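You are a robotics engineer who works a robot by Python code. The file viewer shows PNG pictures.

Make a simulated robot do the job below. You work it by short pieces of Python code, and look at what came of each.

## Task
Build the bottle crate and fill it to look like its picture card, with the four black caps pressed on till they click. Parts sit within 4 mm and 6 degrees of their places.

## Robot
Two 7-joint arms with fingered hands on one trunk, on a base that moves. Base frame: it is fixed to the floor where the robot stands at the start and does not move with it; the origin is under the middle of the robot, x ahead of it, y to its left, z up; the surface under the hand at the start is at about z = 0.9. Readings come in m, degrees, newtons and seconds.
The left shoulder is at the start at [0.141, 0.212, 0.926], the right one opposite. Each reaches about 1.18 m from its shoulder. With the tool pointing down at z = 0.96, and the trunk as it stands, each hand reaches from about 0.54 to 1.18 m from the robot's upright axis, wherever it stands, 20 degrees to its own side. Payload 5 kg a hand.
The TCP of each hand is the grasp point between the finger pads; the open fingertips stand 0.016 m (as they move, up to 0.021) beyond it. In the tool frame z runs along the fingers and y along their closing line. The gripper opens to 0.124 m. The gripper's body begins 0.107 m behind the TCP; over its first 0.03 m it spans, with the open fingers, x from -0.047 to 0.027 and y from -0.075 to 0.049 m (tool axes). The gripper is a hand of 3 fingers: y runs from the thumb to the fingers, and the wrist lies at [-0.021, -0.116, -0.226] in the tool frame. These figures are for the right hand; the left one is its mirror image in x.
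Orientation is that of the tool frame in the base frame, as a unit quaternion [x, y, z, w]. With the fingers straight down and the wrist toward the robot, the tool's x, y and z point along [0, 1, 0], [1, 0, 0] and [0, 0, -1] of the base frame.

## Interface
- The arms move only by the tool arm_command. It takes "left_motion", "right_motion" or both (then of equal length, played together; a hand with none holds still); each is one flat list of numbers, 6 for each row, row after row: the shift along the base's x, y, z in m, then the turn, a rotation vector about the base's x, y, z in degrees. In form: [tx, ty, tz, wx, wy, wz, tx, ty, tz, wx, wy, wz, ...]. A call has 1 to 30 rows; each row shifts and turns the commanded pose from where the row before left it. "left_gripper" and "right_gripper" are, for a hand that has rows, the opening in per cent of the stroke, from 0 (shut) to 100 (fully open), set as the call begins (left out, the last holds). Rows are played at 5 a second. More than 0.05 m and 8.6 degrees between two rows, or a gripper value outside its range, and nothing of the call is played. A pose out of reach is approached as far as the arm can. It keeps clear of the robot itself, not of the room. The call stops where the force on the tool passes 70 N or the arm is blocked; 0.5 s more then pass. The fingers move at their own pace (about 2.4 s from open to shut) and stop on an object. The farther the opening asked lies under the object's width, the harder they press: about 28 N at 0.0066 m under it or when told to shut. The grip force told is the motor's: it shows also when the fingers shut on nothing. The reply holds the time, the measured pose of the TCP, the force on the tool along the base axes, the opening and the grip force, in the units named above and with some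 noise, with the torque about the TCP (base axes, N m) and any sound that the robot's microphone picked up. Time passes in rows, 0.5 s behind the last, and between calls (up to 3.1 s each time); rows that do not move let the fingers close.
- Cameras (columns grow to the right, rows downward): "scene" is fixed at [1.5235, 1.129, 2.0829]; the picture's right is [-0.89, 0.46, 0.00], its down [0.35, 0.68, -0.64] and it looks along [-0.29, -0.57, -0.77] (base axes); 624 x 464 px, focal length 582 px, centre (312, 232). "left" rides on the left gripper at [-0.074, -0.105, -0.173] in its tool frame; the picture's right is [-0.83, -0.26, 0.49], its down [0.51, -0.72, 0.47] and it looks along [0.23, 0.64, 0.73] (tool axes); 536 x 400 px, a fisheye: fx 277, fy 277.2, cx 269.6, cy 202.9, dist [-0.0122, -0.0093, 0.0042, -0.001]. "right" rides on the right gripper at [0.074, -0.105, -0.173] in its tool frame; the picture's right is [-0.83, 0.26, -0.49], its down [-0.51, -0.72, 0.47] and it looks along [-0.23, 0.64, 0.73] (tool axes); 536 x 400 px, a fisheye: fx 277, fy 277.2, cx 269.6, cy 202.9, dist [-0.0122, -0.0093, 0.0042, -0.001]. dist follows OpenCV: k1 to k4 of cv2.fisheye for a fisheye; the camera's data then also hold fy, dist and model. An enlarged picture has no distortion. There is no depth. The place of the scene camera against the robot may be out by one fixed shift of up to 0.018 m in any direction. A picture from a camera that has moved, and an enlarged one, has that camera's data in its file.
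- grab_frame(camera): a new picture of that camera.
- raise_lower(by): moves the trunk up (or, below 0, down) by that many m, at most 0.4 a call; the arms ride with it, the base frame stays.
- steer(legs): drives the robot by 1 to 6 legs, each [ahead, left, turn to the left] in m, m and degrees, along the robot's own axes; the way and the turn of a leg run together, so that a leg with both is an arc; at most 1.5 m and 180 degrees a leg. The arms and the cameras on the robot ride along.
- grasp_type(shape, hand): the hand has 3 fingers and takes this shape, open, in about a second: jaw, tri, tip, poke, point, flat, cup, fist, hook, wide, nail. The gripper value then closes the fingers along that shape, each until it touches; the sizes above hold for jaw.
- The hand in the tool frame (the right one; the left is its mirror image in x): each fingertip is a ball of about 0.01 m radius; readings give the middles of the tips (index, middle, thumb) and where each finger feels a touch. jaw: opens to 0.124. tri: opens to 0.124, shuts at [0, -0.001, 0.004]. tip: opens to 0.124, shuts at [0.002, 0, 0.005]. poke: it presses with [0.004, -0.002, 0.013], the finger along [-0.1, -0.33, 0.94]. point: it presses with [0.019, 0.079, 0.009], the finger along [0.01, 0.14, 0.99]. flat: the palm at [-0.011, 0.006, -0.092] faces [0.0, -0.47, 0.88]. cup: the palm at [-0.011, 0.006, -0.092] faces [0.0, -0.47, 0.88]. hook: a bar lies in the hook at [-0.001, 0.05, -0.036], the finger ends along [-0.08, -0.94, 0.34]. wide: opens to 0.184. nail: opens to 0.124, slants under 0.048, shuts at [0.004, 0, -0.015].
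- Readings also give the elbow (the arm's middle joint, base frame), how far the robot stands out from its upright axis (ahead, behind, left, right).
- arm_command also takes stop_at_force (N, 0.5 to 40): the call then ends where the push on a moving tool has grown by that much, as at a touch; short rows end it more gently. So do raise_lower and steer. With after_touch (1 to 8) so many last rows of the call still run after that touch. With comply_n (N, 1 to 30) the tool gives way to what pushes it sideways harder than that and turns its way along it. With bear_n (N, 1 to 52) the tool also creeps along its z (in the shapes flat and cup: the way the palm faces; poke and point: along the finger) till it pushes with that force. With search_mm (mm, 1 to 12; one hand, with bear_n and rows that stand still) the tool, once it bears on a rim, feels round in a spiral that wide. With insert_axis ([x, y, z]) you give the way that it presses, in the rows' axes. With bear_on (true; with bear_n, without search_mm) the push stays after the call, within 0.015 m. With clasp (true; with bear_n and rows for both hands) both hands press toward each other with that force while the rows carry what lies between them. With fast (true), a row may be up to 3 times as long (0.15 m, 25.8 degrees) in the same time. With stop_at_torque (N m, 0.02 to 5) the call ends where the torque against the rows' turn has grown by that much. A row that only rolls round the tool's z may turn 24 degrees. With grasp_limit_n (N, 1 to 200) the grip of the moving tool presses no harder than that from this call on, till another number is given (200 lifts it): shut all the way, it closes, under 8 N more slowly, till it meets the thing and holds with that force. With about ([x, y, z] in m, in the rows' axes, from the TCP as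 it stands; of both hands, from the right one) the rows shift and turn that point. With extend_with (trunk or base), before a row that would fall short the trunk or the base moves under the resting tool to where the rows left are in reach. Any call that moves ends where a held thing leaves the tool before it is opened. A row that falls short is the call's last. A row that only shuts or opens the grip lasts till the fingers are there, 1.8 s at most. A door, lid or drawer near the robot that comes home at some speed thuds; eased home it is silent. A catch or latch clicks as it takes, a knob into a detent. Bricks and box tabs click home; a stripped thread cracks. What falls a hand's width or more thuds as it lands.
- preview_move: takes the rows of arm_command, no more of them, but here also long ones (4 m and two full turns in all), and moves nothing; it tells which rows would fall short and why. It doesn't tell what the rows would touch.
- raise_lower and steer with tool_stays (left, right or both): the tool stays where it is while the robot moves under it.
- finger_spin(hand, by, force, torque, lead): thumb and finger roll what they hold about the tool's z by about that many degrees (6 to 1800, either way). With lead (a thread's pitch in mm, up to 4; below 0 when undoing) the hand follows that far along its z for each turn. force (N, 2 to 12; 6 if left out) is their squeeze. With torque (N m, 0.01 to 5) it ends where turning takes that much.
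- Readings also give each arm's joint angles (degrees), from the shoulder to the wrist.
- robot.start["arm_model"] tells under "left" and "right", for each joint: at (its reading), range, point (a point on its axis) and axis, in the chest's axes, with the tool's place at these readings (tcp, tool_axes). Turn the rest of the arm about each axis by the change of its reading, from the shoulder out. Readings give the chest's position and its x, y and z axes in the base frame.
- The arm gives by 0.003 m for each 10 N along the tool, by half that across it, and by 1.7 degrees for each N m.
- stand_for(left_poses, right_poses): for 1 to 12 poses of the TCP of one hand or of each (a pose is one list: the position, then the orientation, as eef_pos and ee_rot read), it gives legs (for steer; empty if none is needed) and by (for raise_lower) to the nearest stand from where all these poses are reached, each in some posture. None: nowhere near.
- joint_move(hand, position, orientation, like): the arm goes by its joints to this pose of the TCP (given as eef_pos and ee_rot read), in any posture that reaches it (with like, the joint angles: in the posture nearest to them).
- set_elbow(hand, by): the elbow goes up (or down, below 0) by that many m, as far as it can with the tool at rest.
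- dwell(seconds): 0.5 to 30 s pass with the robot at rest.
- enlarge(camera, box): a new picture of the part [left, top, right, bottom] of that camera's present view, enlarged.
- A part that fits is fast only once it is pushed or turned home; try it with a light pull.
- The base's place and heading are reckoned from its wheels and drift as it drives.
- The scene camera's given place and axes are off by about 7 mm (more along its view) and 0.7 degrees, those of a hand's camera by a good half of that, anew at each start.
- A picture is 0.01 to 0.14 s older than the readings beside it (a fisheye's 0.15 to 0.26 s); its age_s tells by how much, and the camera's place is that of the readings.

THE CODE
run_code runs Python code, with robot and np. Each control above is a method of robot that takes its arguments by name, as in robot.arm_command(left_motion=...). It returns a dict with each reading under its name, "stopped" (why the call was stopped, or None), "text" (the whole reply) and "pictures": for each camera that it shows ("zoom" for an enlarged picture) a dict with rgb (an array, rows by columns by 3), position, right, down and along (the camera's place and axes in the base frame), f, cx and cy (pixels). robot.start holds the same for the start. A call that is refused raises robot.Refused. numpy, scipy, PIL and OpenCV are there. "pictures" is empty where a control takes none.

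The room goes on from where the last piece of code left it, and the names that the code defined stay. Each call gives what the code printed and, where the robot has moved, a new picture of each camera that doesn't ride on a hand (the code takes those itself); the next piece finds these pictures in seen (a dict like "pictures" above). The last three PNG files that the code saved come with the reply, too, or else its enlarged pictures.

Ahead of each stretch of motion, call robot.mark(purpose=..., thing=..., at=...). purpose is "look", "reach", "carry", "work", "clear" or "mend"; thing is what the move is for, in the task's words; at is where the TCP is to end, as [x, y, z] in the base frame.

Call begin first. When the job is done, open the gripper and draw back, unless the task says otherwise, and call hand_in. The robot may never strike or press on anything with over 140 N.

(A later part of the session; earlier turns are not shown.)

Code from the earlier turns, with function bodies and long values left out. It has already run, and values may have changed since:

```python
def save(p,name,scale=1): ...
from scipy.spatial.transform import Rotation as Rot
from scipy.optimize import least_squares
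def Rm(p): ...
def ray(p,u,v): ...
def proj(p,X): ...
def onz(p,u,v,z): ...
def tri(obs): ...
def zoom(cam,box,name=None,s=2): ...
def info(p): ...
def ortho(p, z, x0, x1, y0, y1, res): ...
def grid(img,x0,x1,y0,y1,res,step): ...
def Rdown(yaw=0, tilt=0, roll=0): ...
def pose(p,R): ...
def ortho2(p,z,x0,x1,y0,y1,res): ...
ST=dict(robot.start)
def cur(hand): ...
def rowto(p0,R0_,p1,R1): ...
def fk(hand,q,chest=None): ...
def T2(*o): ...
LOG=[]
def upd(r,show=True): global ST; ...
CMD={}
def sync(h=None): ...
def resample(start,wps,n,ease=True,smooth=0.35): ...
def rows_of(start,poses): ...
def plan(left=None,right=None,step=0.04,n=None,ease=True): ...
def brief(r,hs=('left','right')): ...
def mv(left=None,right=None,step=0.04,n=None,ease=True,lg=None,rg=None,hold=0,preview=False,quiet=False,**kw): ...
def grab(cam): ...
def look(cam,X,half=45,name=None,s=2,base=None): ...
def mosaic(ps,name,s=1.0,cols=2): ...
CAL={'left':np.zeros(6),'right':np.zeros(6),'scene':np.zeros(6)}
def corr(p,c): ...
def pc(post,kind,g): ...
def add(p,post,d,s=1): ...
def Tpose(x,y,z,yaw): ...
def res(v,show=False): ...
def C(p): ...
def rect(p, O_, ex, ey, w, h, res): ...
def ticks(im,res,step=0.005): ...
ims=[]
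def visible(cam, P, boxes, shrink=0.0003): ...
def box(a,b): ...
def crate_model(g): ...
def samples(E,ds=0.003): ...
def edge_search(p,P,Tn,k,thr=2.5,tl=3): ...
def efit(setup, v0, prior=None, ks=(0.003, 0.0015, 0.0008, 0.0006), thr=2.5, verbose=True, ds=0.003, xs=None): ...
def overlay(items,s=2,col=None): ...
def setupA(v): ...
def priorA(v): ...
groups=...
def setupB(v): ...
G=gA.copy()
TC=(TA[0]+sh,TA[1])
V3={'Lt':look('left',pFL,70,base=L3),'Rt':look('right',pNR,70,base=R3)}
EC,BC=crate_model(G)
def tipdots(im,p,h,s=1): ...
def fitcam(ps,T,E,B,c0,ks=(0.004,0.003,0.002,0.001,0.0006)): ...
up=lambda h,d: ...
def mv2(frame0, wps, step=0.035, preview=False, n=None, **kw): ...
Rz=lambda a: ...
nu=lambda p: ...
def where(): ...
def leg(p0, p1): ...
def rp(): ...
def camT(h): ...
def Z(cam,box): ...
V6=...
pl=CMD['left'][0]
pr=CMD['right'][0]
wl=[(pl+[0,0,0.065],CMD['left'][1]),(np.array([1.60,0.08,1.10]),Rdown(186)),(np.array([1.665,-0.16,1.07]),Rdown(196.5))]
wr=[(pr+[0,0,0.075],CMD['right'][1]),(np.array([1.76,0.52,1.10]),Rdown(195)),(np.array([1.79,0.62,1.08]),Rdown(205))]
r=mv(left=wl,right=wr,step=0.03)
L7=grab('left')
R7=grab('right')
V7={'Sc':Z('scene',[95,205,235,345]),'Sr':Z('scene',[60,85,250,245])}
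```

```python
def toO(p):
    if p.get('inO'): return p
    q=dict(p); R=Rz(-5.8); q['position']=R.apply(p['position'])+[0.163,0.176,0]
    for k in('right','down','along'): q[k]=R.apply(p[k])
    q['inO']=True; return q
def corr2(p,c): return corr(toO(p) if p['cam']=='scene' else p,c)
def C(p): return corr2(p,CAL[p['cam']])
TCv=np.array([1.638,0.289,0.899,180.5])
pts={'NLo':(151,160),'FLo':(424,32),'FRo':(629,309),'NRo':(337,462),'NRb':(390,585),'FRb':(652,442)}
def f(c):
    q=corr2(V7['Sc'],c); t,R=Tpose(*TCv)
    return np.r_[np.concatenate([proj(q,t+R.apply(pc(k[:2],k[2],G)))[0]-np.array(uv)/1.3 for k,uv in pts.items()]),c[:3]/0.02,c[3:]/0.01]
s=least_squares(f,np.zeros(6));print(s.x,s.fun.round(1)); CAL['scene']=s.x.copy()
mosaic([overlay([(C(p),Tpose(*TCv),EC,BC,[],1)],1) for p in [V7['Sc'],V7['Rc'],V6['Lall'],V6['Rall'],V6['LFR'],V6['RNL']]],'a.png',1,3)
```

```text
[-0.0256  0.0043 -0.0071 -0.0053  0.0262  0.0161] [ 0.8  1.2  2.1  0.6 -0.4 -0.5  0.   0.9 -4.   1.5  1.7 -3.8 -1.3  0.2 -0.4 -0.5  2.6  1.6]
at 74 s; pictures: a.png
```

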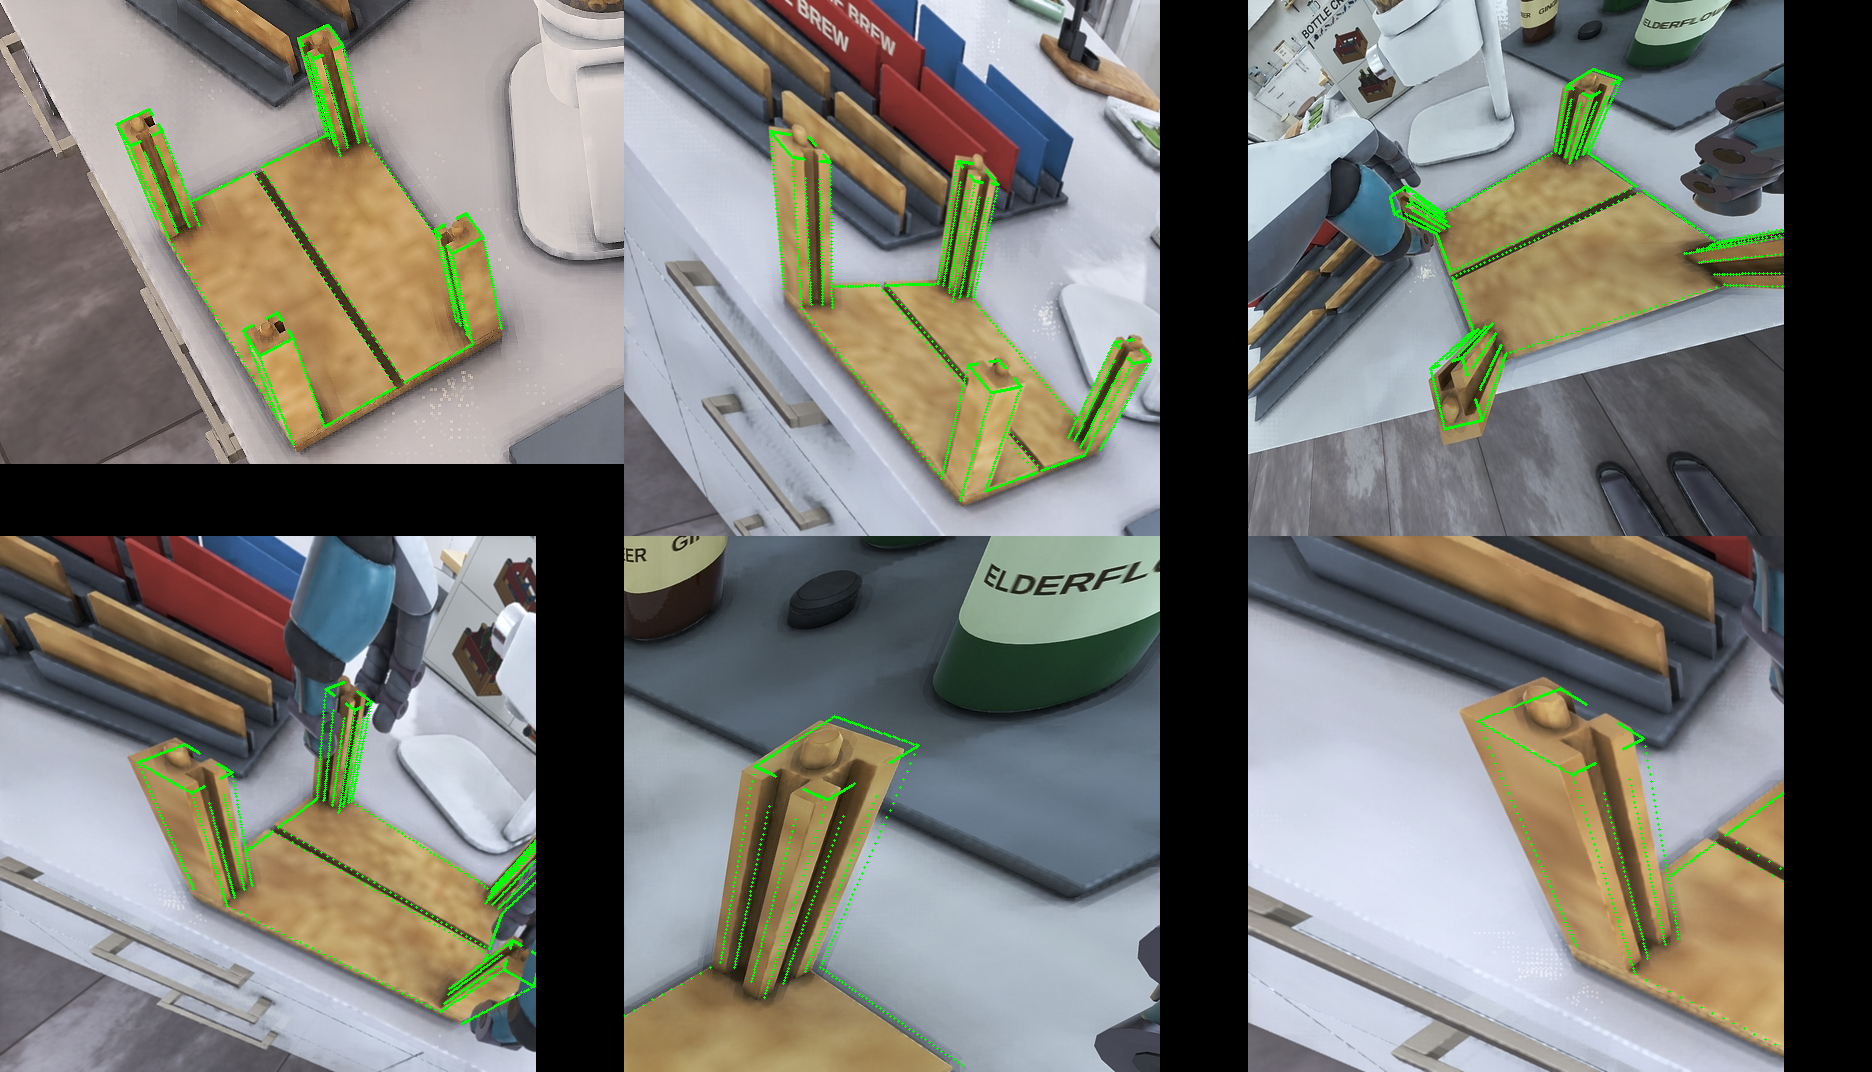

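```python
SHOTS=[]
def shot(ps,obj,T,E,B,ks=(0.005,0.003,0.002,0.001,0.0006),occ=[],add=True,c0=None,verbose=True):
    cam=ps[0]['cam']; c0=CAL[cam].copy() if c0 is None else c0
    sp=0.02 if cam=='scene' else 0.005
    c=efit(lambda v:[(corr2(p,v),T,E,B,occ,1.0) for p in ps],c0,lambda v:np.r_[(v-c0)[:3]/sp,(v-c0)[3:]/0.01],ks=ks,verbose=verbose)
    J=efit.J[:-6]; cov=np.linalg.inv(J.T@J+np.eye(6)*1e-3)*9
    q=corr2(ps[0],c); t,R=T
    sh={'cam':cam,'p':{k:v for k,v in ps[0].items() if k!='rgb'},'obj':obj,'pos':R.inv().apply(q['position']-t),'R':Rm(q)@R.as_matrix(),'cov':cov,'c':c}
    if add: SHOTS.append(sh)
    return sh
def shot_res(sh,cal,T,scale=1.0):
    q=corr2(sh['p'],cal); t,R=T
    pos=t+R.apply(sh['pos']*scale); Rc=sh['R']@R.as_matrix().T
    return np.r_[Rm(q)@(pos-q['position']),Rot.from_matrix(Rm(q)@Rc.T).as_rotvec()]
def shot_w(sh):
    if 'W' not in sh:
        n=np.r_[[0.0007]*3,[np.radians(0.1)]*3] if sh['cam']!='scene' else np.r_[[0.0001]*3,[np.radians(0.005)]*3]
        sh['W']=np.linalg.cholesky(np.linalg.inv(sh['cov']+np.diag(n**2))).T
    return sh['W']
OBJ={'crate0':np.r_[TC[0],6.6],'crate1':TCv.copy()}
for k in ['R2','L2','L0','R0']: shot(groups[k],'crate0',Tpose(*OBJ['crate0']),EC,BC)
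shot([V3[k] for k in ['Rt','RNL','RFL','Rall']],'crate0',Tpose(*OBJ['crate0']),EC,BC)
shot([V3[k] for k in ['Lt','LFR','Lall']],'crate0',Tpose(*OBJ['crate0']),EC,BC)
shot([V6[k] for k in ['Lall','LFR']],'crate1',Tpose(*TCv),EC,BC)
shot([V6[k] for k in ['Rall','RNL','RFL']],'crate1',Tpose(*TCv),EC,BC)
shot([V7['Rc']],'crate1',Tpose(*TCv),EC,BC)
Sq=[V7['Sc']]+[look('scene',Rz(5.8).apply(np.array(p_)-[0.163,0.176,0]),26) for p_ in [(1.708,0.185,0.97),(1.568,0.185,0.97),(1.568,0.393,0.97),(1.708,0.393,0.97)]]
shot(Sq,'crate1',Tpose(*TCv),EC,BC)
def solve(show=True,fixscale=None):
    global SCALE
    names=list(OBJ); cams=['left','right','scene']
    def un(v): return {c:v[6*i:6*i+6] for i,c in enumerate(cams)},{n:v[19+4*i:23+4*i] for i,n in enumerate(names)},v[18]
    def f(v):
        Cc,Ob,sc=un(v); out=[shot_w(sh)@shot_res(sh,Cc[sh['cam']],Tpose(*Ob[sh['obj']]),sc if sh['obj'].startswith('crate') else 1.0) for sh in SHOTS]
        for h in('left','right'): out.append(np.r_[Cc[h][:3]/[0.003,0.003,0.005],Cc[h][3:]/np.radians(0.35)])
        out.append(np.r_[Cc['scene'][:3]/0.05,Cc['scene'][3:]/0.03]); out.append([(sc-(fixscale or 1))/(0.01 if fixscale is None else 1e-5)])
        for fn in EXTRA: out.append(fn(Cc,Ob))
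        return np.concatenate(out)
    s=least_squares(f,np.r_[np.concatenate([CAL[c] for c in cams]),1.0,np.concatenate([OBJ[n] for n in names])],x_scale='jac',loss='soft_l1',f_scale=2)
    Cc,Ob,SCALE=un(s.x); sd=np.sqrt(np.diag(np.linalg.inv(s.jac.T@s.jac)))
    for c in cams: CAL[c]=Cc[c].copy()
    for n in names: OBJ[n]=Ob[n].copy()
    if show:
        for i,c in enumerate(cams): print(c,(CAL[c][:3]*1e3).round(1),np.degrees(CAL[c][3:]).round(2),'sd',(sd[6*i:6*i+3]*1e3).round(1),np.degrees(sd[6*i+3:6*i+6]).round(2))
        print('scale',SCALE,sd[18]); print({n:OBJ[n] for n in names[-4:]})
        for sh in SHOTS[-14:]:
            e=shot_res(sh,CAL[sh['cam']],Tpose(*OBJ[sh['obj']]),SCALE if sh['obj'].startswith('crate') else 1.0); print(' ',sh['cam'],sh['obj'],(e[:3]*1e3).round(1),np.degrees(e[3:]).round(2))
EXTRA=[]
solve()
```

```text
fit (n, median mm): [(176, 0.065), (161, 0.064), (163, 0.06), (176, 0.053), (803, 0.135)]
fit (n, median mm): [(191, 0.067), (200, 0.084), (922, 0.124)]
fit (n, median mm): [(719, 0.115)]
fit (n, median mm): [(626, 0.157)]
fit (n, median mm): [(163, 0.101), (183, 0.059), (171, 0.034), (714, 0.154)]
fit (n, median mm): [(188, 0.082), (205, 0.079), (783, 0.122)]
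fit (n, median mm): [(803, 0.12), (210, 0.078)]
fit (n, median mm): [(668, 0.139), (173, 0.072), (185, 0.057)]
fit (n, median mm): [(673, 0.116)]
fit (n, median mm): [(719, 0.11), (180, 0.063), (216, 0.061), (167, 0.045), (137, 0.086)]
left [ 0.4 -4.4 10.4] [-0.11 -0.49  0.22] sd [2.  2.1 3.2] [0.09 0.08 0.11]
right [-0.9 -0.5 -1.9] [-0.34  0.39 -0.24] sd [2.2 1.9 3.1] [0.08 0.08 0.1 ]
scene [-13.5  -2.2   2.2] [-0.3   0.97  0.32] sd [2.4 2.3 3.9] [0.03 0.09 0.11]
scale 0.996221623165305 0.002065386522096808
{'crate0': array([0.6538, 0.1286, 0.8993, 6.5175]), 'crate1': array([  1.6351,   0.2857,   0.9008, 181.5526])}
  right crate0 [ 0.4 -1.4 -1. ] [0.   0.09 0.09]
  left crate0 [-0.8 -0.   0.1] [0.03 0.03 0.14]
  left crate0 [ 0.   0.4 -1.4] [ 0.05 -0.02  0.07]
  right crate0 [-1.   0.8  0.7] [-0.07 -0.16 -0.07]
  right crate0 [ 0.7 -0.   1.6] [-0.1   0.02  0.02]
  left crate0 [ 1.1 -0.   0.2] [-0.1  -0.1  -0.23]
  left crate1 [-0.  -0.7  0.7] [-0.01  0.    0.01]
  right crate1 [ 0.2  0.6 -0.1] [ 0.04 -0.03 -0.02]
  right crate1 [-0.8 -0.2 -0.5] [ 0.09  0.07 -0.04]
  scene crate1 [-0. -0. -0.] [-0.  0. -0.]
at 74 s; pictures: 164_zoom.png, 166_zoom.png, 168_zoom.png
```

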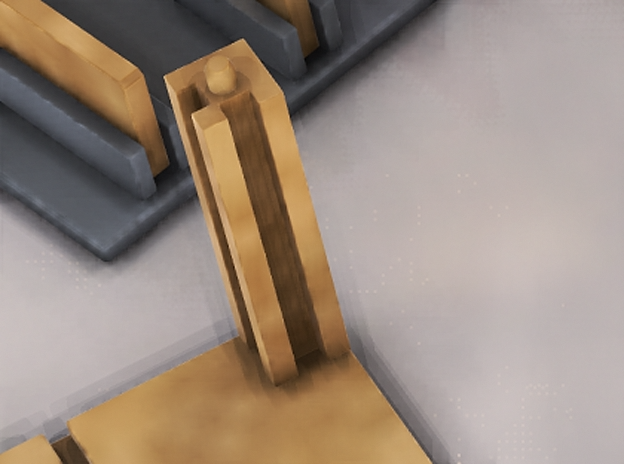

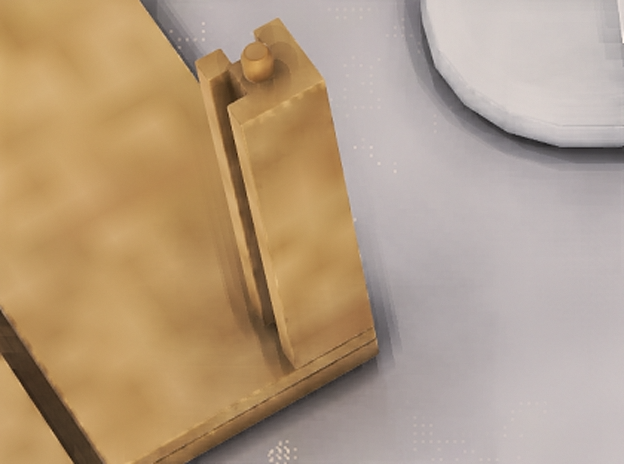

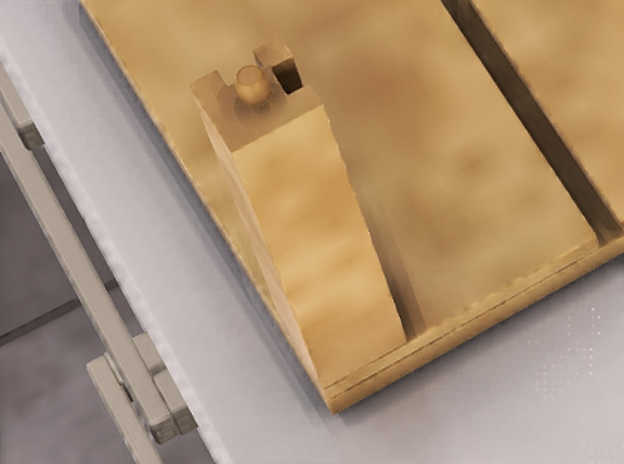

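```python
Sr=C(V7['Sr']);Lr=C(V7['Lr'])
sc={'L1':((324,445),(126,313)),'L2':((407,381),(213,259)),'S1':((482,577),(341,479)),'S2':((553,514),(417,424)),'RL1':((480,297),(284,176)),'RL2':((558,241),(363,126)),'RS1':((619,428),(480,343)),'RS2':((690,375),(552,292)),'BL':((634,179),(434,63)),'BS1':((760,317),(615,234)),'BS2':((824,266),(682,188))}
lf={'L1':(0,(645,592)),'L2':(0,(516,438)),'S1':(1,(768,562)),'S2':(1,(636,422)),'RL1':(0,(405,284)),'RL2':(0,(329,193)),'RS1':(1,(519,272)),'RS2':(1,(434,189)),'BL':(0,(262,98)),'BS1':(1,(359,110)),'BS2':(1,(303,53))}
B0={}
for k in sc:
    i,uv=lf[k]; X,e=tri([(Sr,sc[k][i][0]/1.5,sc[k][i][1]/1.5),(Lr,uv[0]/2,uv[1]/2)])
    Y=onz(Sr,sc[k][1-i][0]/1.5,sc[k][1-i][1]/1.5,X[2]); X2=onz(Sr,sc[k][i][0]/1.5,sc[k][i][1]/1.5,X[2])
    d=(X2-Y)*(1 if i==0 else -1)
    B0[k]=(X+(Y-X2)/2,np.linalg.norm(d),np.degrees(np.arctan2(d[1],d[0]))+90)
    print(k,B0[k][0],round(B0[k][1],4),round(B0[k][2],2),np.round(e[0],4))
```

```text
L1 [ 1.6393 -0.1468  0.9457] 0.1932 198.49 0.0021
L2 [ 1.5738 -0.1662  0.9472] 0.1878 198.91 0.0022
S1 [1.5905 0.038  0.9461] 0.1272 197.69 0.0006
S2 [1.5331 0.0175 0.9461] 0.1225 197.99 0.0008
RL1 [ 1.5086 -0.1888  0.9705] 0.1912 198.25 0.0019
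RL2 [ 1.4437 -0.2091  0.9709] 0.19 198.45 0.0018
RS1 [ 1.4757 -0.0016  0.9713] 0.1223 198.88 0.0006
RS2 [ 1.4177 -0.0202  0.9701] 0.1229 198.46 0.0009
BL [ 1.3776 -0.2312  0.9813] 0.1968 197.88 0.0004
BS1 [ 1.3608 -0.0371  0.9779] 0.1284 198.83 0.001
BS2 [ 1.3029 -0.0566  0.9774] 0.1259 199.09 0.0005
at 74 s; pictures: none, as the robot has not moved
```

```python
def board_model(kind,d):
    # origin: top centre; X thickness, Y length, Z up. d = L,T,H,a,b
    L,T,H,a,b=d; y=L/2
    if kind in('L','S'):
        c=a; out=[(-y+c,0),(y-c,0),(y,-c),(y,-H+c),(y-c,-H),(-y+c,-H),(-y,-H+c),(-y,-c)]; B=[box([-T/2,-y,-H+c],[T/2,y,-c]),box([-T/2,-y+c,-H],[T/2,y-c,0])]
    elif kind in('RL','RS'):  # a leg width, b notch depth below top
        out=[(-y,0),(y,0),(y,-H),(y-a,-H),(y-a,-b),(-y+a,-b),(-y+a,-H),(-y,-H)]
        B=[box([-T/2,-y,-b],[T/2,y,0]),box([-T/2,-y,-H],[T/2,-y+a,0]),box([-T/2,y-a,-H],[T/2,y,0])]
    elif kind=='BL':  # a slot centre, b slot depth
        w=SLOTW/2; out=[(-y,0),(-a-w,0),(-a-w,-b),(-a+w,-b),(-a+w,0),(a-w,0),(a-w,-b),(a+w,-b),(a+w,0),(y,0),(y,-H),(-y,-H)]
        B=[box([-T/2,-y,-H],[T/2,y,-b]),box([-T/2,-y,-H],[T/2,-a-w,0]),box([-T/2,-a+w,-H],[T/2,a-w,0]),box([-T/2,a+w,-H],[T/2,y,0])]
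    elif kind=='BS':  # a slot width, b slot end below top
        w=a/2; out=[(-y,0),(y,0),(y,-H),(w,-H),(w,-b),(-w,-b),(-w,-H),(-y,-H)]
        B=[box([-T/2,-y,-b],[T/2,y,0]),box([-T/2,-y,-H],[T/2,-w,0]),box([-T/2,w,-H],[T/2,y,0])]
    E=[]
    for i in range(len(out)):
        p,q=out[i],out[(i+1)%len(out)]
        if kind in('L','S') and i%2==1: continue
        for sx in(1,-1): E.append(([sx*T/2,*p],[sx*T/2,*q]))
    if kind not in('L','S'):
        for p in out: E.append(([-T/2,*p],[T/2,*p]))
    return np.array(E,float),B
SLOTW=0.0065
DIM={'L':[0.193,0.008,0.04,0.0015,0],'S':[0.125,0.008,0.04,0.0015,0],'RL':[0.193,0.008,0.065,0.022,0.043],'RS':[0.125,0.008,0.065,0.022,0.043],'BL':[0.197,0.005,0.075,0.0335,0.036],'BS':[0.128,0.005,0.071,0.0065,0.036]}
kind=lambda k:k.rstrip('12')
def T6(v): return np.array(v[:3]),Rot.from_euler('zyx',[0,v[5],v[4]],degrees=True) if False else Rot.from_euler('ZYX',[v[3],v[4],v[5]],degrees=True)
BP={k:np.r_[B0[k][0],198.4,0,0] for k in B0}
def rack_occ(k,present=None):
    o=[]
    for j in (present if present is not None else BP):
        t,R=T6(BP[j]); d=DIM[kind(j)]
        o.append((np.array([t[0],t[1],0.906]),Rz(BP[j][3]),[box([-d[1]/2-0.006,-d[0]/2-0.002,-0.01],[d[1]/2+0.006,d[0]/2+0.002,0.0185])]))
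        if j!=k: o.append((t,R,board_model(kind(j),d)[1]))
    return o
def Wpt(p): return Rz(5.8).apply(np.array(p)-[0.163,0.176,0])
Sb=grab('scene');Sb['cam']='scene'
def slook(X,half):
    u,v=proj(C(Sb),X)[0]; p=Z('scene',[round(u-half*1.34),round(v-half),round(u+half*1.34),round(v+half)]); return p
def hlook(cam,X,half,base):
    u,v=proj(C(base),X)[0]; u=min(max(u,half),536-half); v=min(max(v,half),400-half)
    return Z(cam,[round(u-half),round(v-half),round(u+half),round(v+half)])
RI={k:[slook(BP[k][:3]-[0,0,0.02],38),hlook('left',BP[k][:3]-[0,0,0.02],70 if k[0] in 'L' else 52,L7)] for k in BP}
mosaic([overlay([(C(p),T6(BP[k]),*board_model(kind(k),DIM[kind(k)]),rack_occ(k),1)],1) for k in ['L2','RS1','BL','BS1'] for p in RI[k]],'a.png',0.9,4)
```

```text
at 74 s; pictures: none, as the robot has not moved
```

View /workdir/runs/start0/a.png

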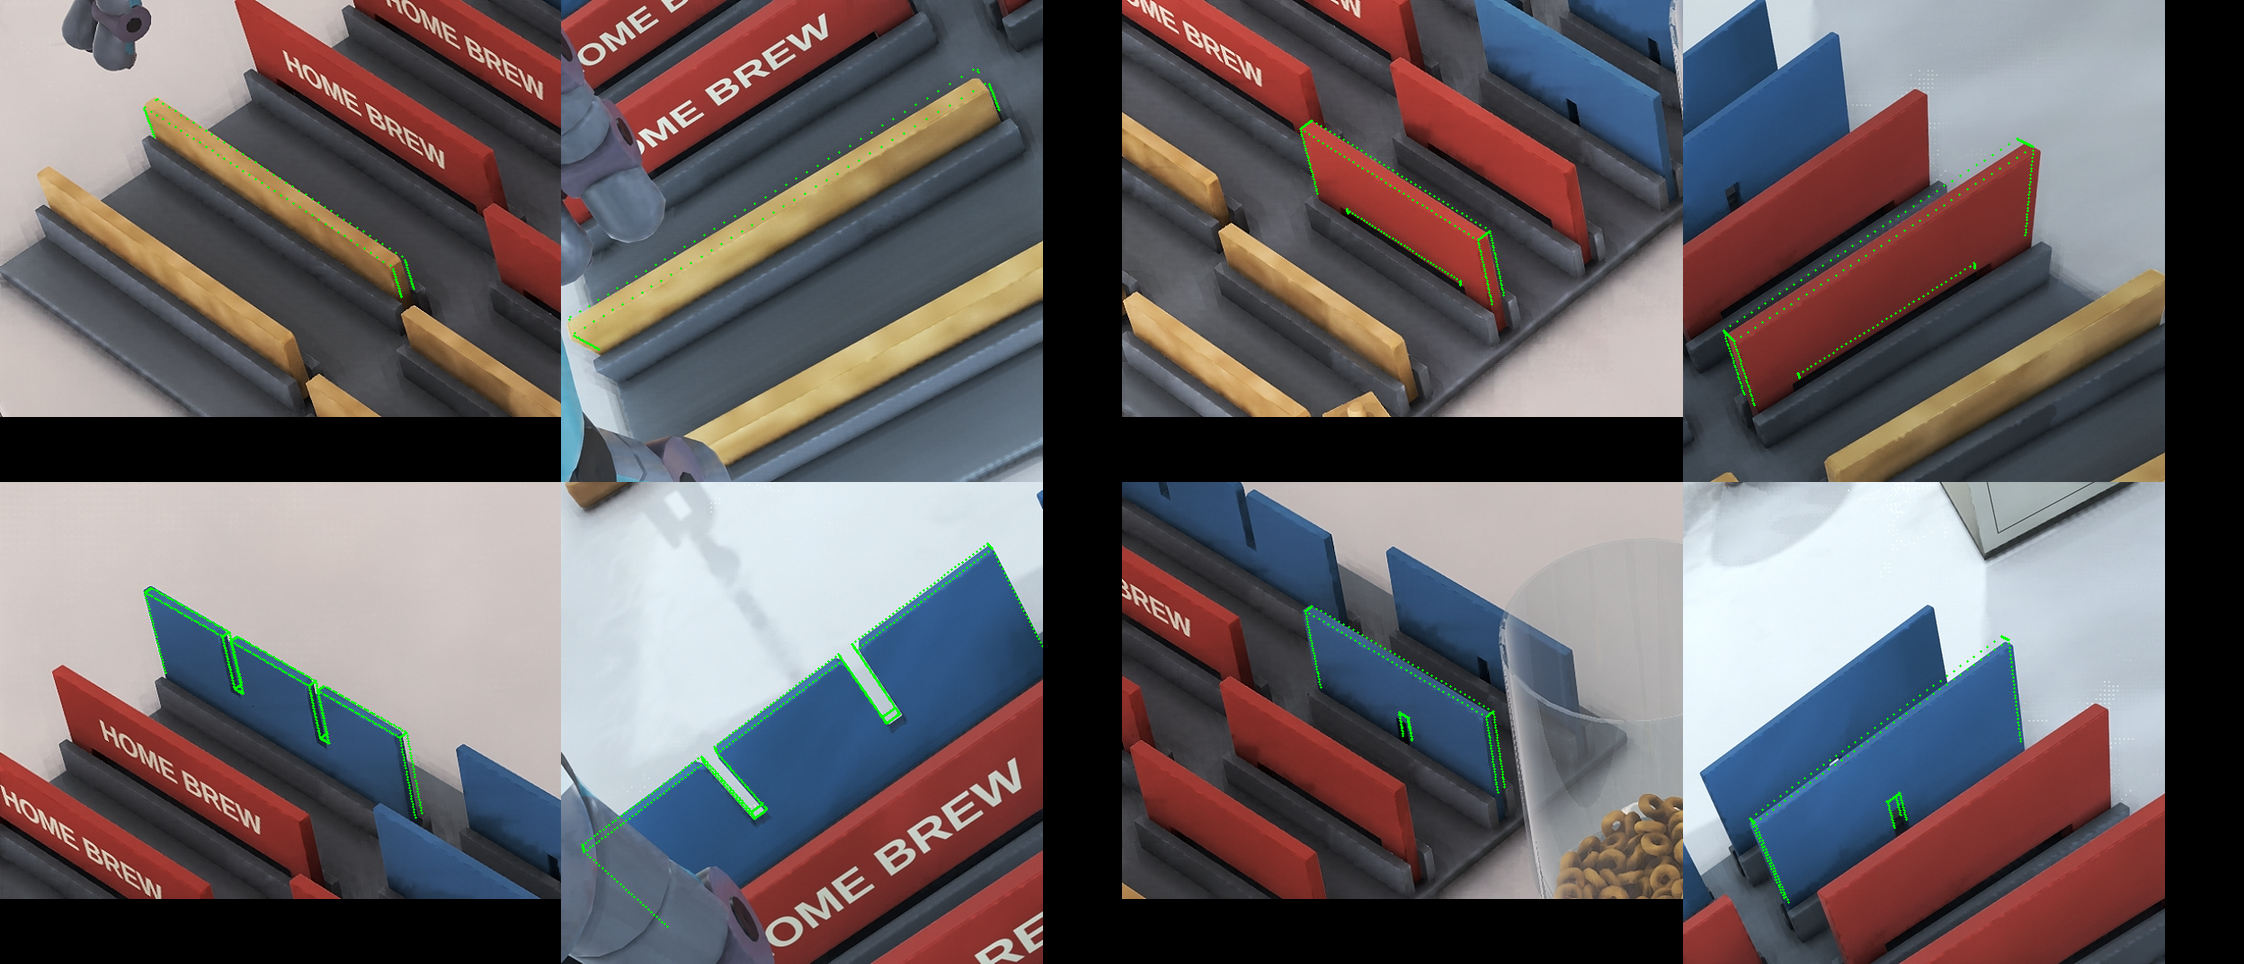

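```python
import time
names=list(BP); OCC={k:rack_occ(k) for k in names}
dimidx=[('L',0),('L',1),('S',0),('RL',0),('RL',1),('RL',3),('RL',4),('RS',0),('BL',0),('BL',1),('BL',3),('BL',4),('BS',0),('BS',3),('BS',4)]
def unpack(v):
    D={k:list(DIM[k]) for k in DIM}
    for j,(k,i) in enumerate(dimidx): D[k][i]=v[7+j]
    D['S'][1]=D['L'][1]; D['RS'][1]=D['RL'][1]; D['RS'][3]=D['RL'][3]; D['RS'][4]=D['RL'][4]; D['BS'][1]=D['BL'][1]
    o=7+len(dimidx); P={k:np.r_[v[o+3*i:o+3*i+3],v[6],0,0] for i,k in enumerate(names)}
    return D,P
SC={k:C(RI[k][0]) for k in names}
def setupR(v):
    D,P=unpack(v); Ms={k:board_model(k,D[k]) for k in D}; out=[]
    q=corr(RI[names[0]][1],v[:6]); base={k:q[k] for k in('position','right','down','along')}
    for k in names:
        T=T6(P[k]); E,B=Ms[kind(k)]
        out.append((SC[k],T,E,B,OCC[k],1.0)); out.append(({**RI[k][1],**base},T,E,B,OCC[k],1.0))
    return out
v0=np.r_[CAL['left'],198.4,[DIM[k][i] for k,i in dimidx],np.concatenate([BP[k][:3] for k in names])]
c0=CAL['left'].copy()
t0=time.time()
vR=efit(setupR,v0,lambda v:np.r_[(v[:3]-c0[:3])/0.0003,(v[3:6]-c0[3:])/np.radians(0.04),(v[7:22]-v0[7:22])/0.002],ks=(0.004,0.0025,0.0015,0.001,0.0006),ds=0.005,thr=3)
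print(time.time()-t0)
D,P=unpack(vR); print((vR[:3]-c0[:3])*1e3,np.degrees(vR[3:6]-c0[3:]),vR[6]); 
for k in D: print(k,np.array(D[k]))
for k in P: print(k,P[k][:3],Rz(vR[6]).inv().apply(P[k][:3]-P['L1'][:3]))
its=setupR(vR); mosaic([overlay([its[2*names.index(k)+j]],1) for k in ['L2','RS1','BL','BS1'] for j in (0,1)],'b.png',0.85,4)
```

```text
fit (n, median mm): [(56, 0.071), (45, 0.108), (53, 0.069), (54, 0.025), (58, 0.046), (57, 0.031), (57, 0.064), (55, 0.127), (101, 0.074), (57, 0.054), (106, 0.093), (62, 0.116), (100, 0.122), (102, 0.047), (101, 0.165), (102, 0.067), (130, 0.037), (154, 0.05), (76, 0.177), (110, 0.096), (78, 0.126), (90, 0.051)]
18.928570985794067
[ 0.1487 -0.806   0.5607] [ 0.1978 -0.036  -0.1022] 197.78314765650748
L [0.1925 0.0077 0.04   0.0015 0.    ]
S [0.1246 0.0077 0.04   0.0015 0.    ]
RL [0.1927 0.0072 0.065  0.0176 0.0439]
RS [0.1252 0.0072 0.065  0.0176 0.0439]
BL [0.1976 0.     0.075  0.0342 0.0398]
BS [0.131  0.     0.071  0.0053 0.0436]
L1 [ 1.6395 -0.1459  0.9486] [0. 0. 0.]
L2 [ 1.5746 -0.1666  0.9486] [ 0.0681 -0.      0.0001]
S1 [1.5916 0.0361 0.9482] [-0.0099 -0.1879 -0.0004]
S2 [1.5343 0.0177 0.9481] [ 0.0502 -0.1879 -0.0004]
RL1 [ 1.5097 -0.1877  0.9729] [0.1364 0.0002 0.0243]
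RL2 [ 1.445  -0.2083  0.9733] [0.2043 0.     0.0248]
RS1 [ 1.477  -0.0005  0.9727] [ 0.1104 -0.1881  0.0242]
RS2 [ 1.4199 -0.0188  0.973 ] [ 0.1703 -0.1881  0.0245]
BL [ 1.3778 -0.2302  0.9854] [0.2749 0.0004 0.0369]
BS1 [ 1.3609 -0.0368  0.98  ] [ 0.232  -0.1889  0.0315]
BS2 [ 1.3039 -0.0551  0.9804] [ 0.2918 -0.1889  0.0318]
at 74 s; pictures: none, as the robot has not moved
```

```python
for k in ['L','S','RL','RS']: DIM[k]=list(D[k])
RY=vR[6]; rowoff={'L1':0,'L2':.068,'RL1':.136,'RL2':.204,'BL':.272,'S1':-.010,'S2':.050,'RS1':.110,'RS2':.170,'BS1':.230,'BS2':.290}
o=P['L1'][:3]+Rz(RY).apply([0.0001,0,0])
for k in names:
    BP[k]=np.r_[o+Rz(RY).apply([rowoff[k],0 if k in('L1','L2','RL1','RL2','BL') else -0.188,0]),RY,0,0]
    BP[k][2]={'L':0.9483,'S':0.9483,'RL':0.973,'RS':0.973,'BL':0.983,'BS':0.978}[kind(k)]
q=corr(RI[names[0]][1],vR[:6]); LB={k:q[k] for k in('position','right','down','along')}
for k in ['BL','BS1','BS2']:
    kd=kind(k); d0=np.array(DIM[kd]); oc=rack_occ(k)
    def su(v):
        d=d0.copy(); d[[0,1,3,4]]=v[1:5]; b=BP[k].copy(); b[2]=v[0]; E,B=board_model(kd,d)
        return [(SC[k],T6(b),E,B,oc,1),({**RI[k][1],**LB},T6(b),E,B,oc,1)]
    v0=np.r_[BP[k][2],d0[[0,1,3,4]]]
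    v=efit(su,v0,lambda v:(v-v0)/[0.002,0.002,0.0001,0.001,0.003],ks=(0.003,0.0015,0.001,0.0006),thr=1.5); print(k,v)
    if k=='BL': ims=[]
    ims+=[overlay([it],1.3) for it in su(v)]
mosaic(ims[:4],'a.png',1,2)
```

```text
fit (n, median mm): [(250, 0.212), (239, 0.098)]
BL [0.9855 0.1956 0.0053 0.0339 0.0399]
fit (n, median mm): [(120, 0.179), (122, 0.066)]
BS1 [0.9795 0.1289 0.005  0.0072 0.0394]
fit (n, median mm): [(112, 0.283), (105, 0.049)]
BS2 [0.9798 0.1288 0.0048 0.0071 0.0393]
at 74 s; pictures: a.png
```

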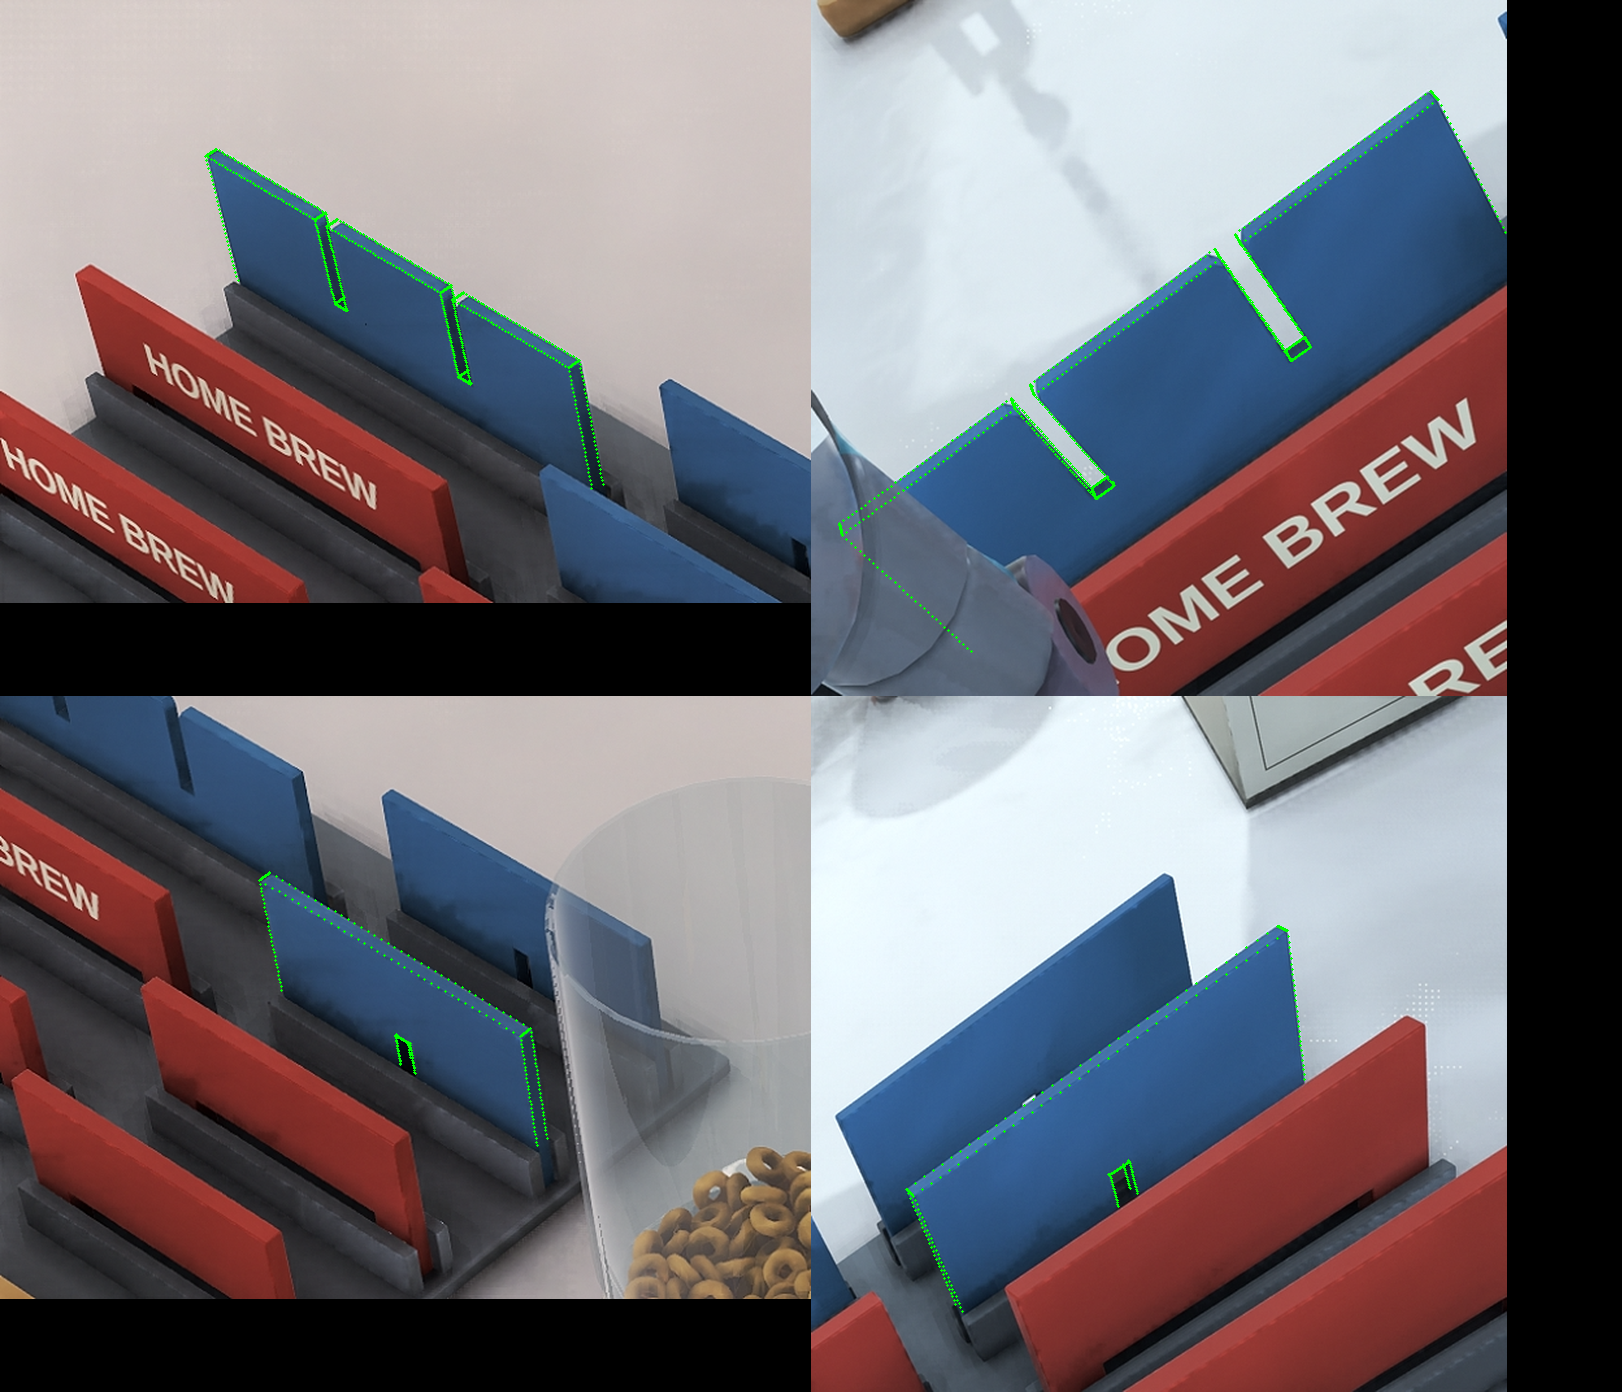

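```python
DIM['L'][1]=DIM['S'][1]=0.0078; DIM['RL'][1]=DIM['RS'][1]=0.0076
DIM['BL']=[0.1958,0.0052,0.0775,0.0339,0.0399]; DIM['BS']=[0.1289,0.0052,0.0715,0.0071,0.0393]; SLOTW=0.007
BP['BL'][2]=0.9855; BP['BS1'][2]=BP['BS2'][2]=0.9797
def grasp_pose(k,depth=0.006): 
    return np.array(BP[k][:3])-[0,0,depth],Rdown(BP[k][3])
gp,gR=grasp_pose('L1'); print(gp)
robot.mark(purpose='reach',thing='long wooden slat',at=list(map(float,gp)))
r=mv(left=[(gp+[0.003,0,0.06],gR),(gp+[0,0,0.012],gR)],lg=24,step=0.03)
r=mv(left=(gp,gR),n=2,stop_at_force=3)
```

```text
[ 1.6394 -0.1459  0.9423]
t=76.1 stopped=None
 left p=[1.6398, -0.1458, 0.9514] F=[-0.3, -0.5, 0.3] T=[0.0, 0.03, 0.0] w=0.0295 g=0.1 q=[59.5, 71.4, -43.8, 122.8, 41.7, -76.1, 64.7] elb=[2.0973, -0.4154, 1.1616]
  * left joints allow a turn about the tool's z of: [230.0, -100.0]
t=76.9 stopped=None
 left p=[1.6398, -0.1453, 0.9391] F=[0.7, 0.2, -0.4] T=[-0.01, 0.02, -0.01] w=0.0301 g=0.1 q=[58.6, 71.1, -44.2, 122.4, 40.6, -75.2, 65.1] elb=[2.0983, -0.4144, 1.1575]
  * left joints allow a turn about the tool's z of: [230.0, -100.0]
at 77 s; pictures: scene
```

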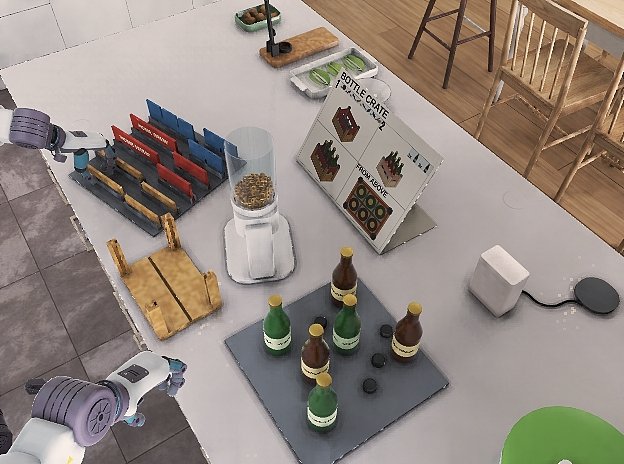

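```python
def G_(cam):
    p=grab(cam); p['cam']=cam; return p
L8=G_('left')
a_=hlook('left',gp,45,L8); b_=hlook('left',gp+Rz(RY).apply([0,-0.08,0]),60,L8); c_=slook(gp,22); d_=Z('left',[270,40,536,300])
k='L1'; E,B=board_model('L',DIM['L'])
ims=[tipdots(overlay([(C(p),T6(BP[j]),*board_model(kind(j),DIM[kind(j)]),rack_occ(j),1) for j in ['L1','L2','S1','S2','RS1']],1.4),C(p),'left',1.4) for p in (a_,b_,c_,d_)]
mosaic(ims,'a.png',1,2); print(ST['left_fingertips'],ST['left_ee_rot'],gR.as_quat())
```

```text
[[-0.0083, 0.0246, 0.0056], [0.0162, 0.0242, 0.0046], [0.0003, -0.0262, 0.0049]] [0.806, -0.592, 0.0, -0.002] [-0.8079  0.5893  0.     -0.    ]
at 77 s; pictures: a.png
```

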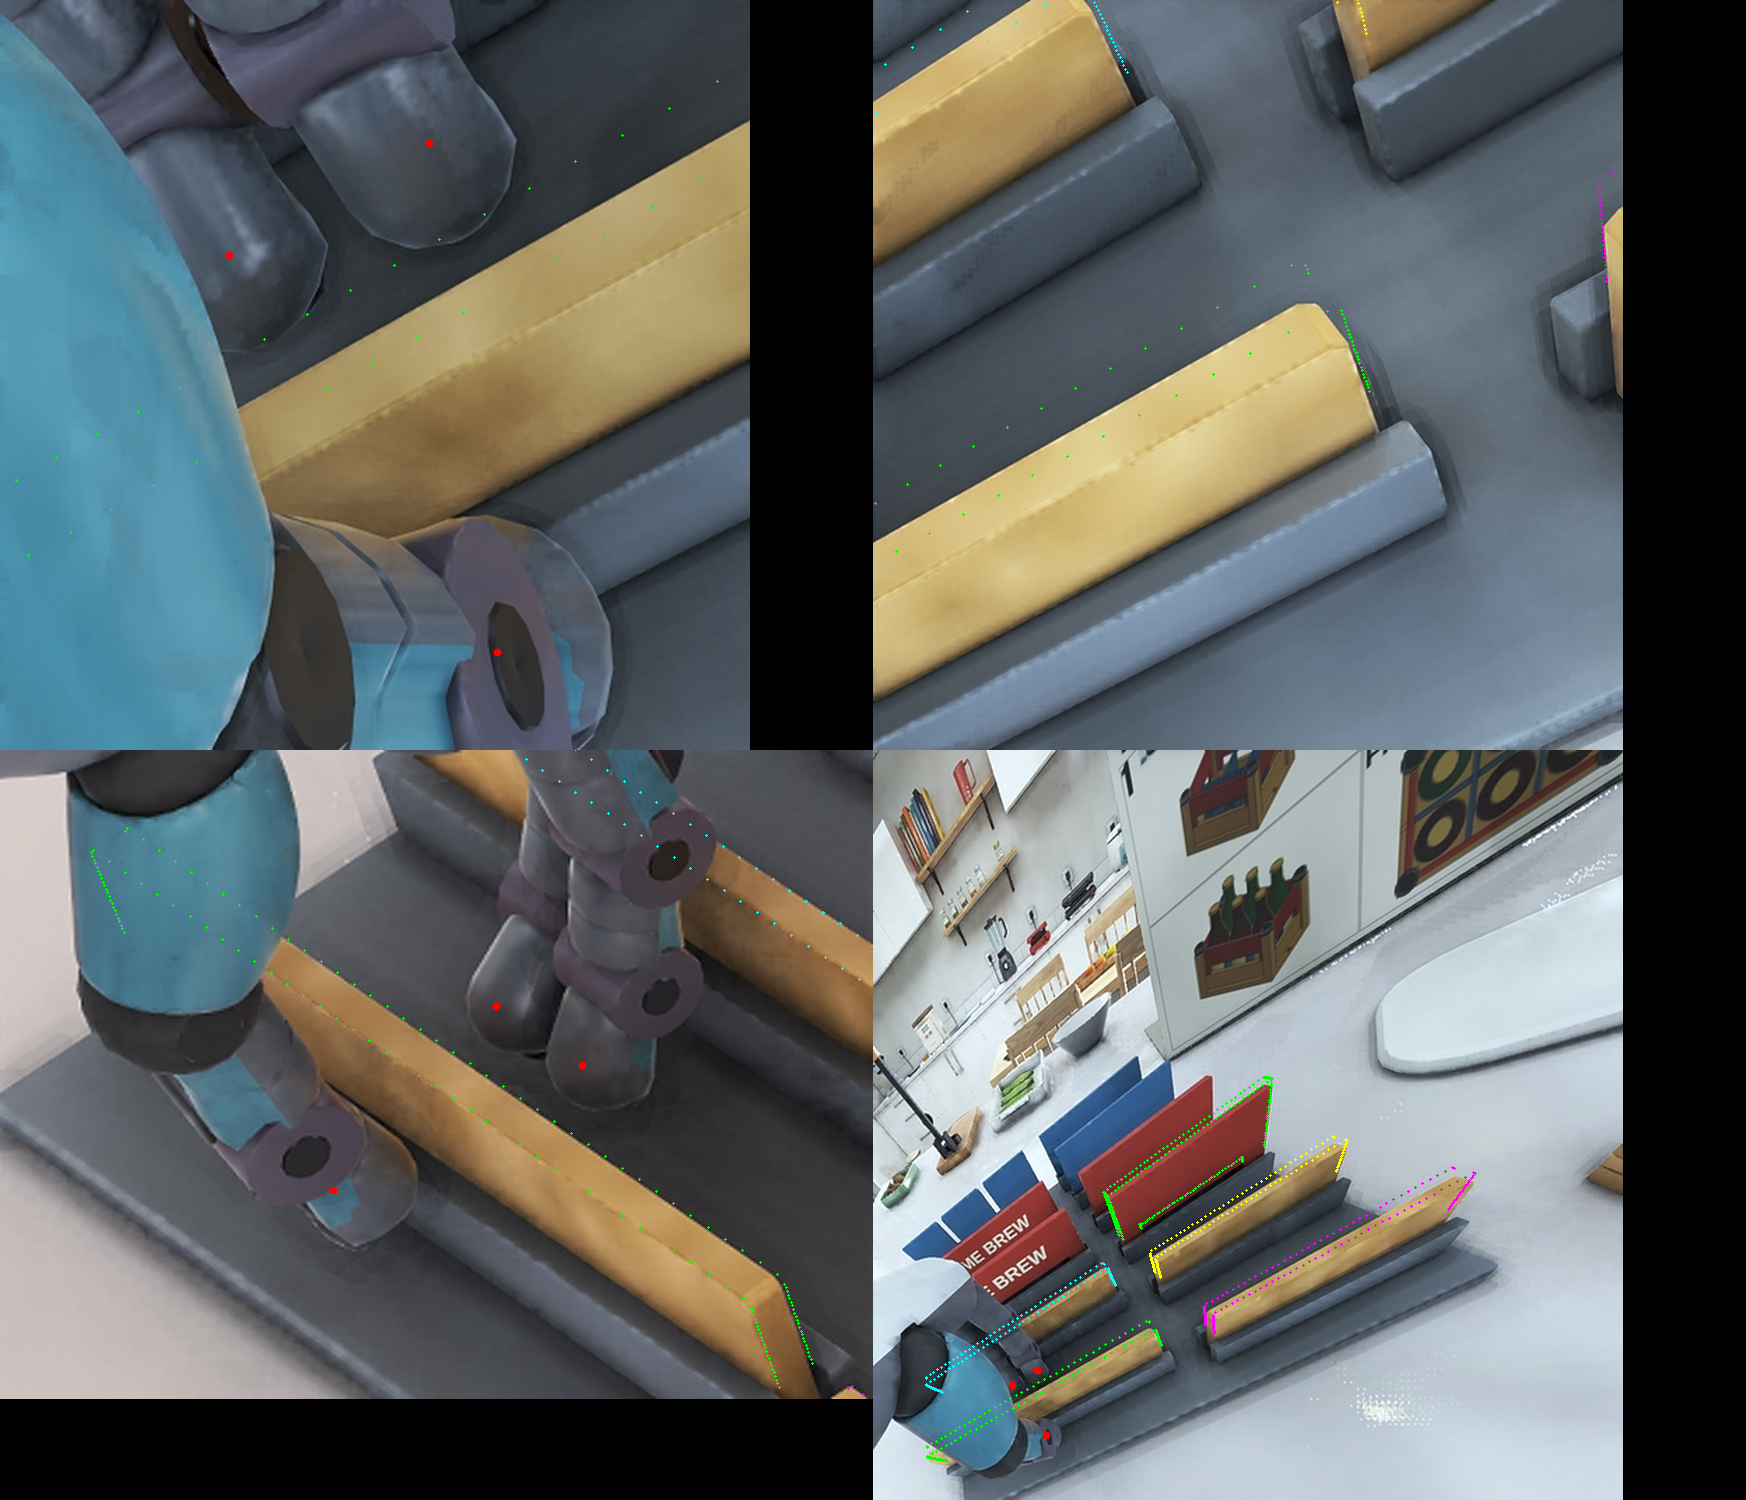

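```python
def rack_model(present):
    t0,R0_=T6(BP['L1']); Es=[];Bs=[]
    for j in names:
        t,R=T6(BP[j]); o=R0_.inv().apply(t-t0); d=DIM[kind(j)]
        Bs.append(box([o[0]-d[1]/2-0.006,o[1]-d[0]/2-0.002,-0.05],[o[0]+d[1]/2+0.006,o[1]+d[0]/2+0.002,0.9255-t0[2]]))
        if j in present:
            E,B=board_model(kind(j),d); Es.append(E+o); Bs+=[(lo+o,hi+o) for lo,hi in B]
    return np.concatenate(Es),Bs
PRESENT=list(names); ER,BR=rack_model(PRESENT)
OBJ['rack']=BP['L1'][:4].copy(); TR=Tpose(*OBJ['rack'])
ps8=[a_,b_,d_,hlook('left',BP['S2'][:3],60,L8),hlook('left',BP['RS2'][:3],50,L8)]
c0=CAL['left'].copy(); c0[:3]+=Rm(a_)@np.array([-0.002,0,0.004])
sh=shot(ps8,'rack',TR,ER,BR,c0=c0,ks=(0.004,0.003,0.002,0.001,0.0006))
d=sh['c']-CAL['left']; print('world dt',(Rm(a_).T@d[:3]*1e3).round(1),'dr',np.degrees(Rm(a_).T@d[3:]).round(2))
mosaic([overlay([(corr(p,sh['c']),TR,ER,BR,[],1)],1.3) for p in ps8[1:]],'a.png',1,2)
p=a_;R=Rot.from_quat(ST['left_ee_rot']); print(R.inv().apply(p['position']-ST['left_eef_pos']),R.inv().apply(p['along']),R.inv().apply(p['right']))
print(ST['robot x, y, heading'],ST['chest position'],ST['chest axes']); print([l['robot x, y, heading'] for l in LOG[-8:]])
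```

```text
fit (n, median mm): [(15, 0.34), (46, 0.119), (1010, 0.396), (227, 0.138), (321, 0.148)]
world dt [-2.9  0.5  2.9] dr [-0.06  0.03 -0.04]
[-0.0715 -0.1063 -0.1724] [0.2316 0.6413 0.7315] [-0.8313 -0.26    0.4912]
[2.2812, 0.2431, -179.7] [2.2383, 0.2433, 1.293] [[-0.9219, -0.0057, -0.3875], [0.0062, -1.0, 0.0], [-0.3874, -0.0024, 0.9219]]
[[2.2812, 0.2433, -179.7], [2.2812, 0.2431, -179.7], [2.2811, 0.2431, -179.7], [2.2812, 0.2431, -179.7], [2.2812, 0.2431, -179.7], [2.2812, 0.2432, -179.7], [2.2812, 0.2432, -179.7], [2.2812, 0.2431, -179.7]]
at 77 s; pictures: a.png
```

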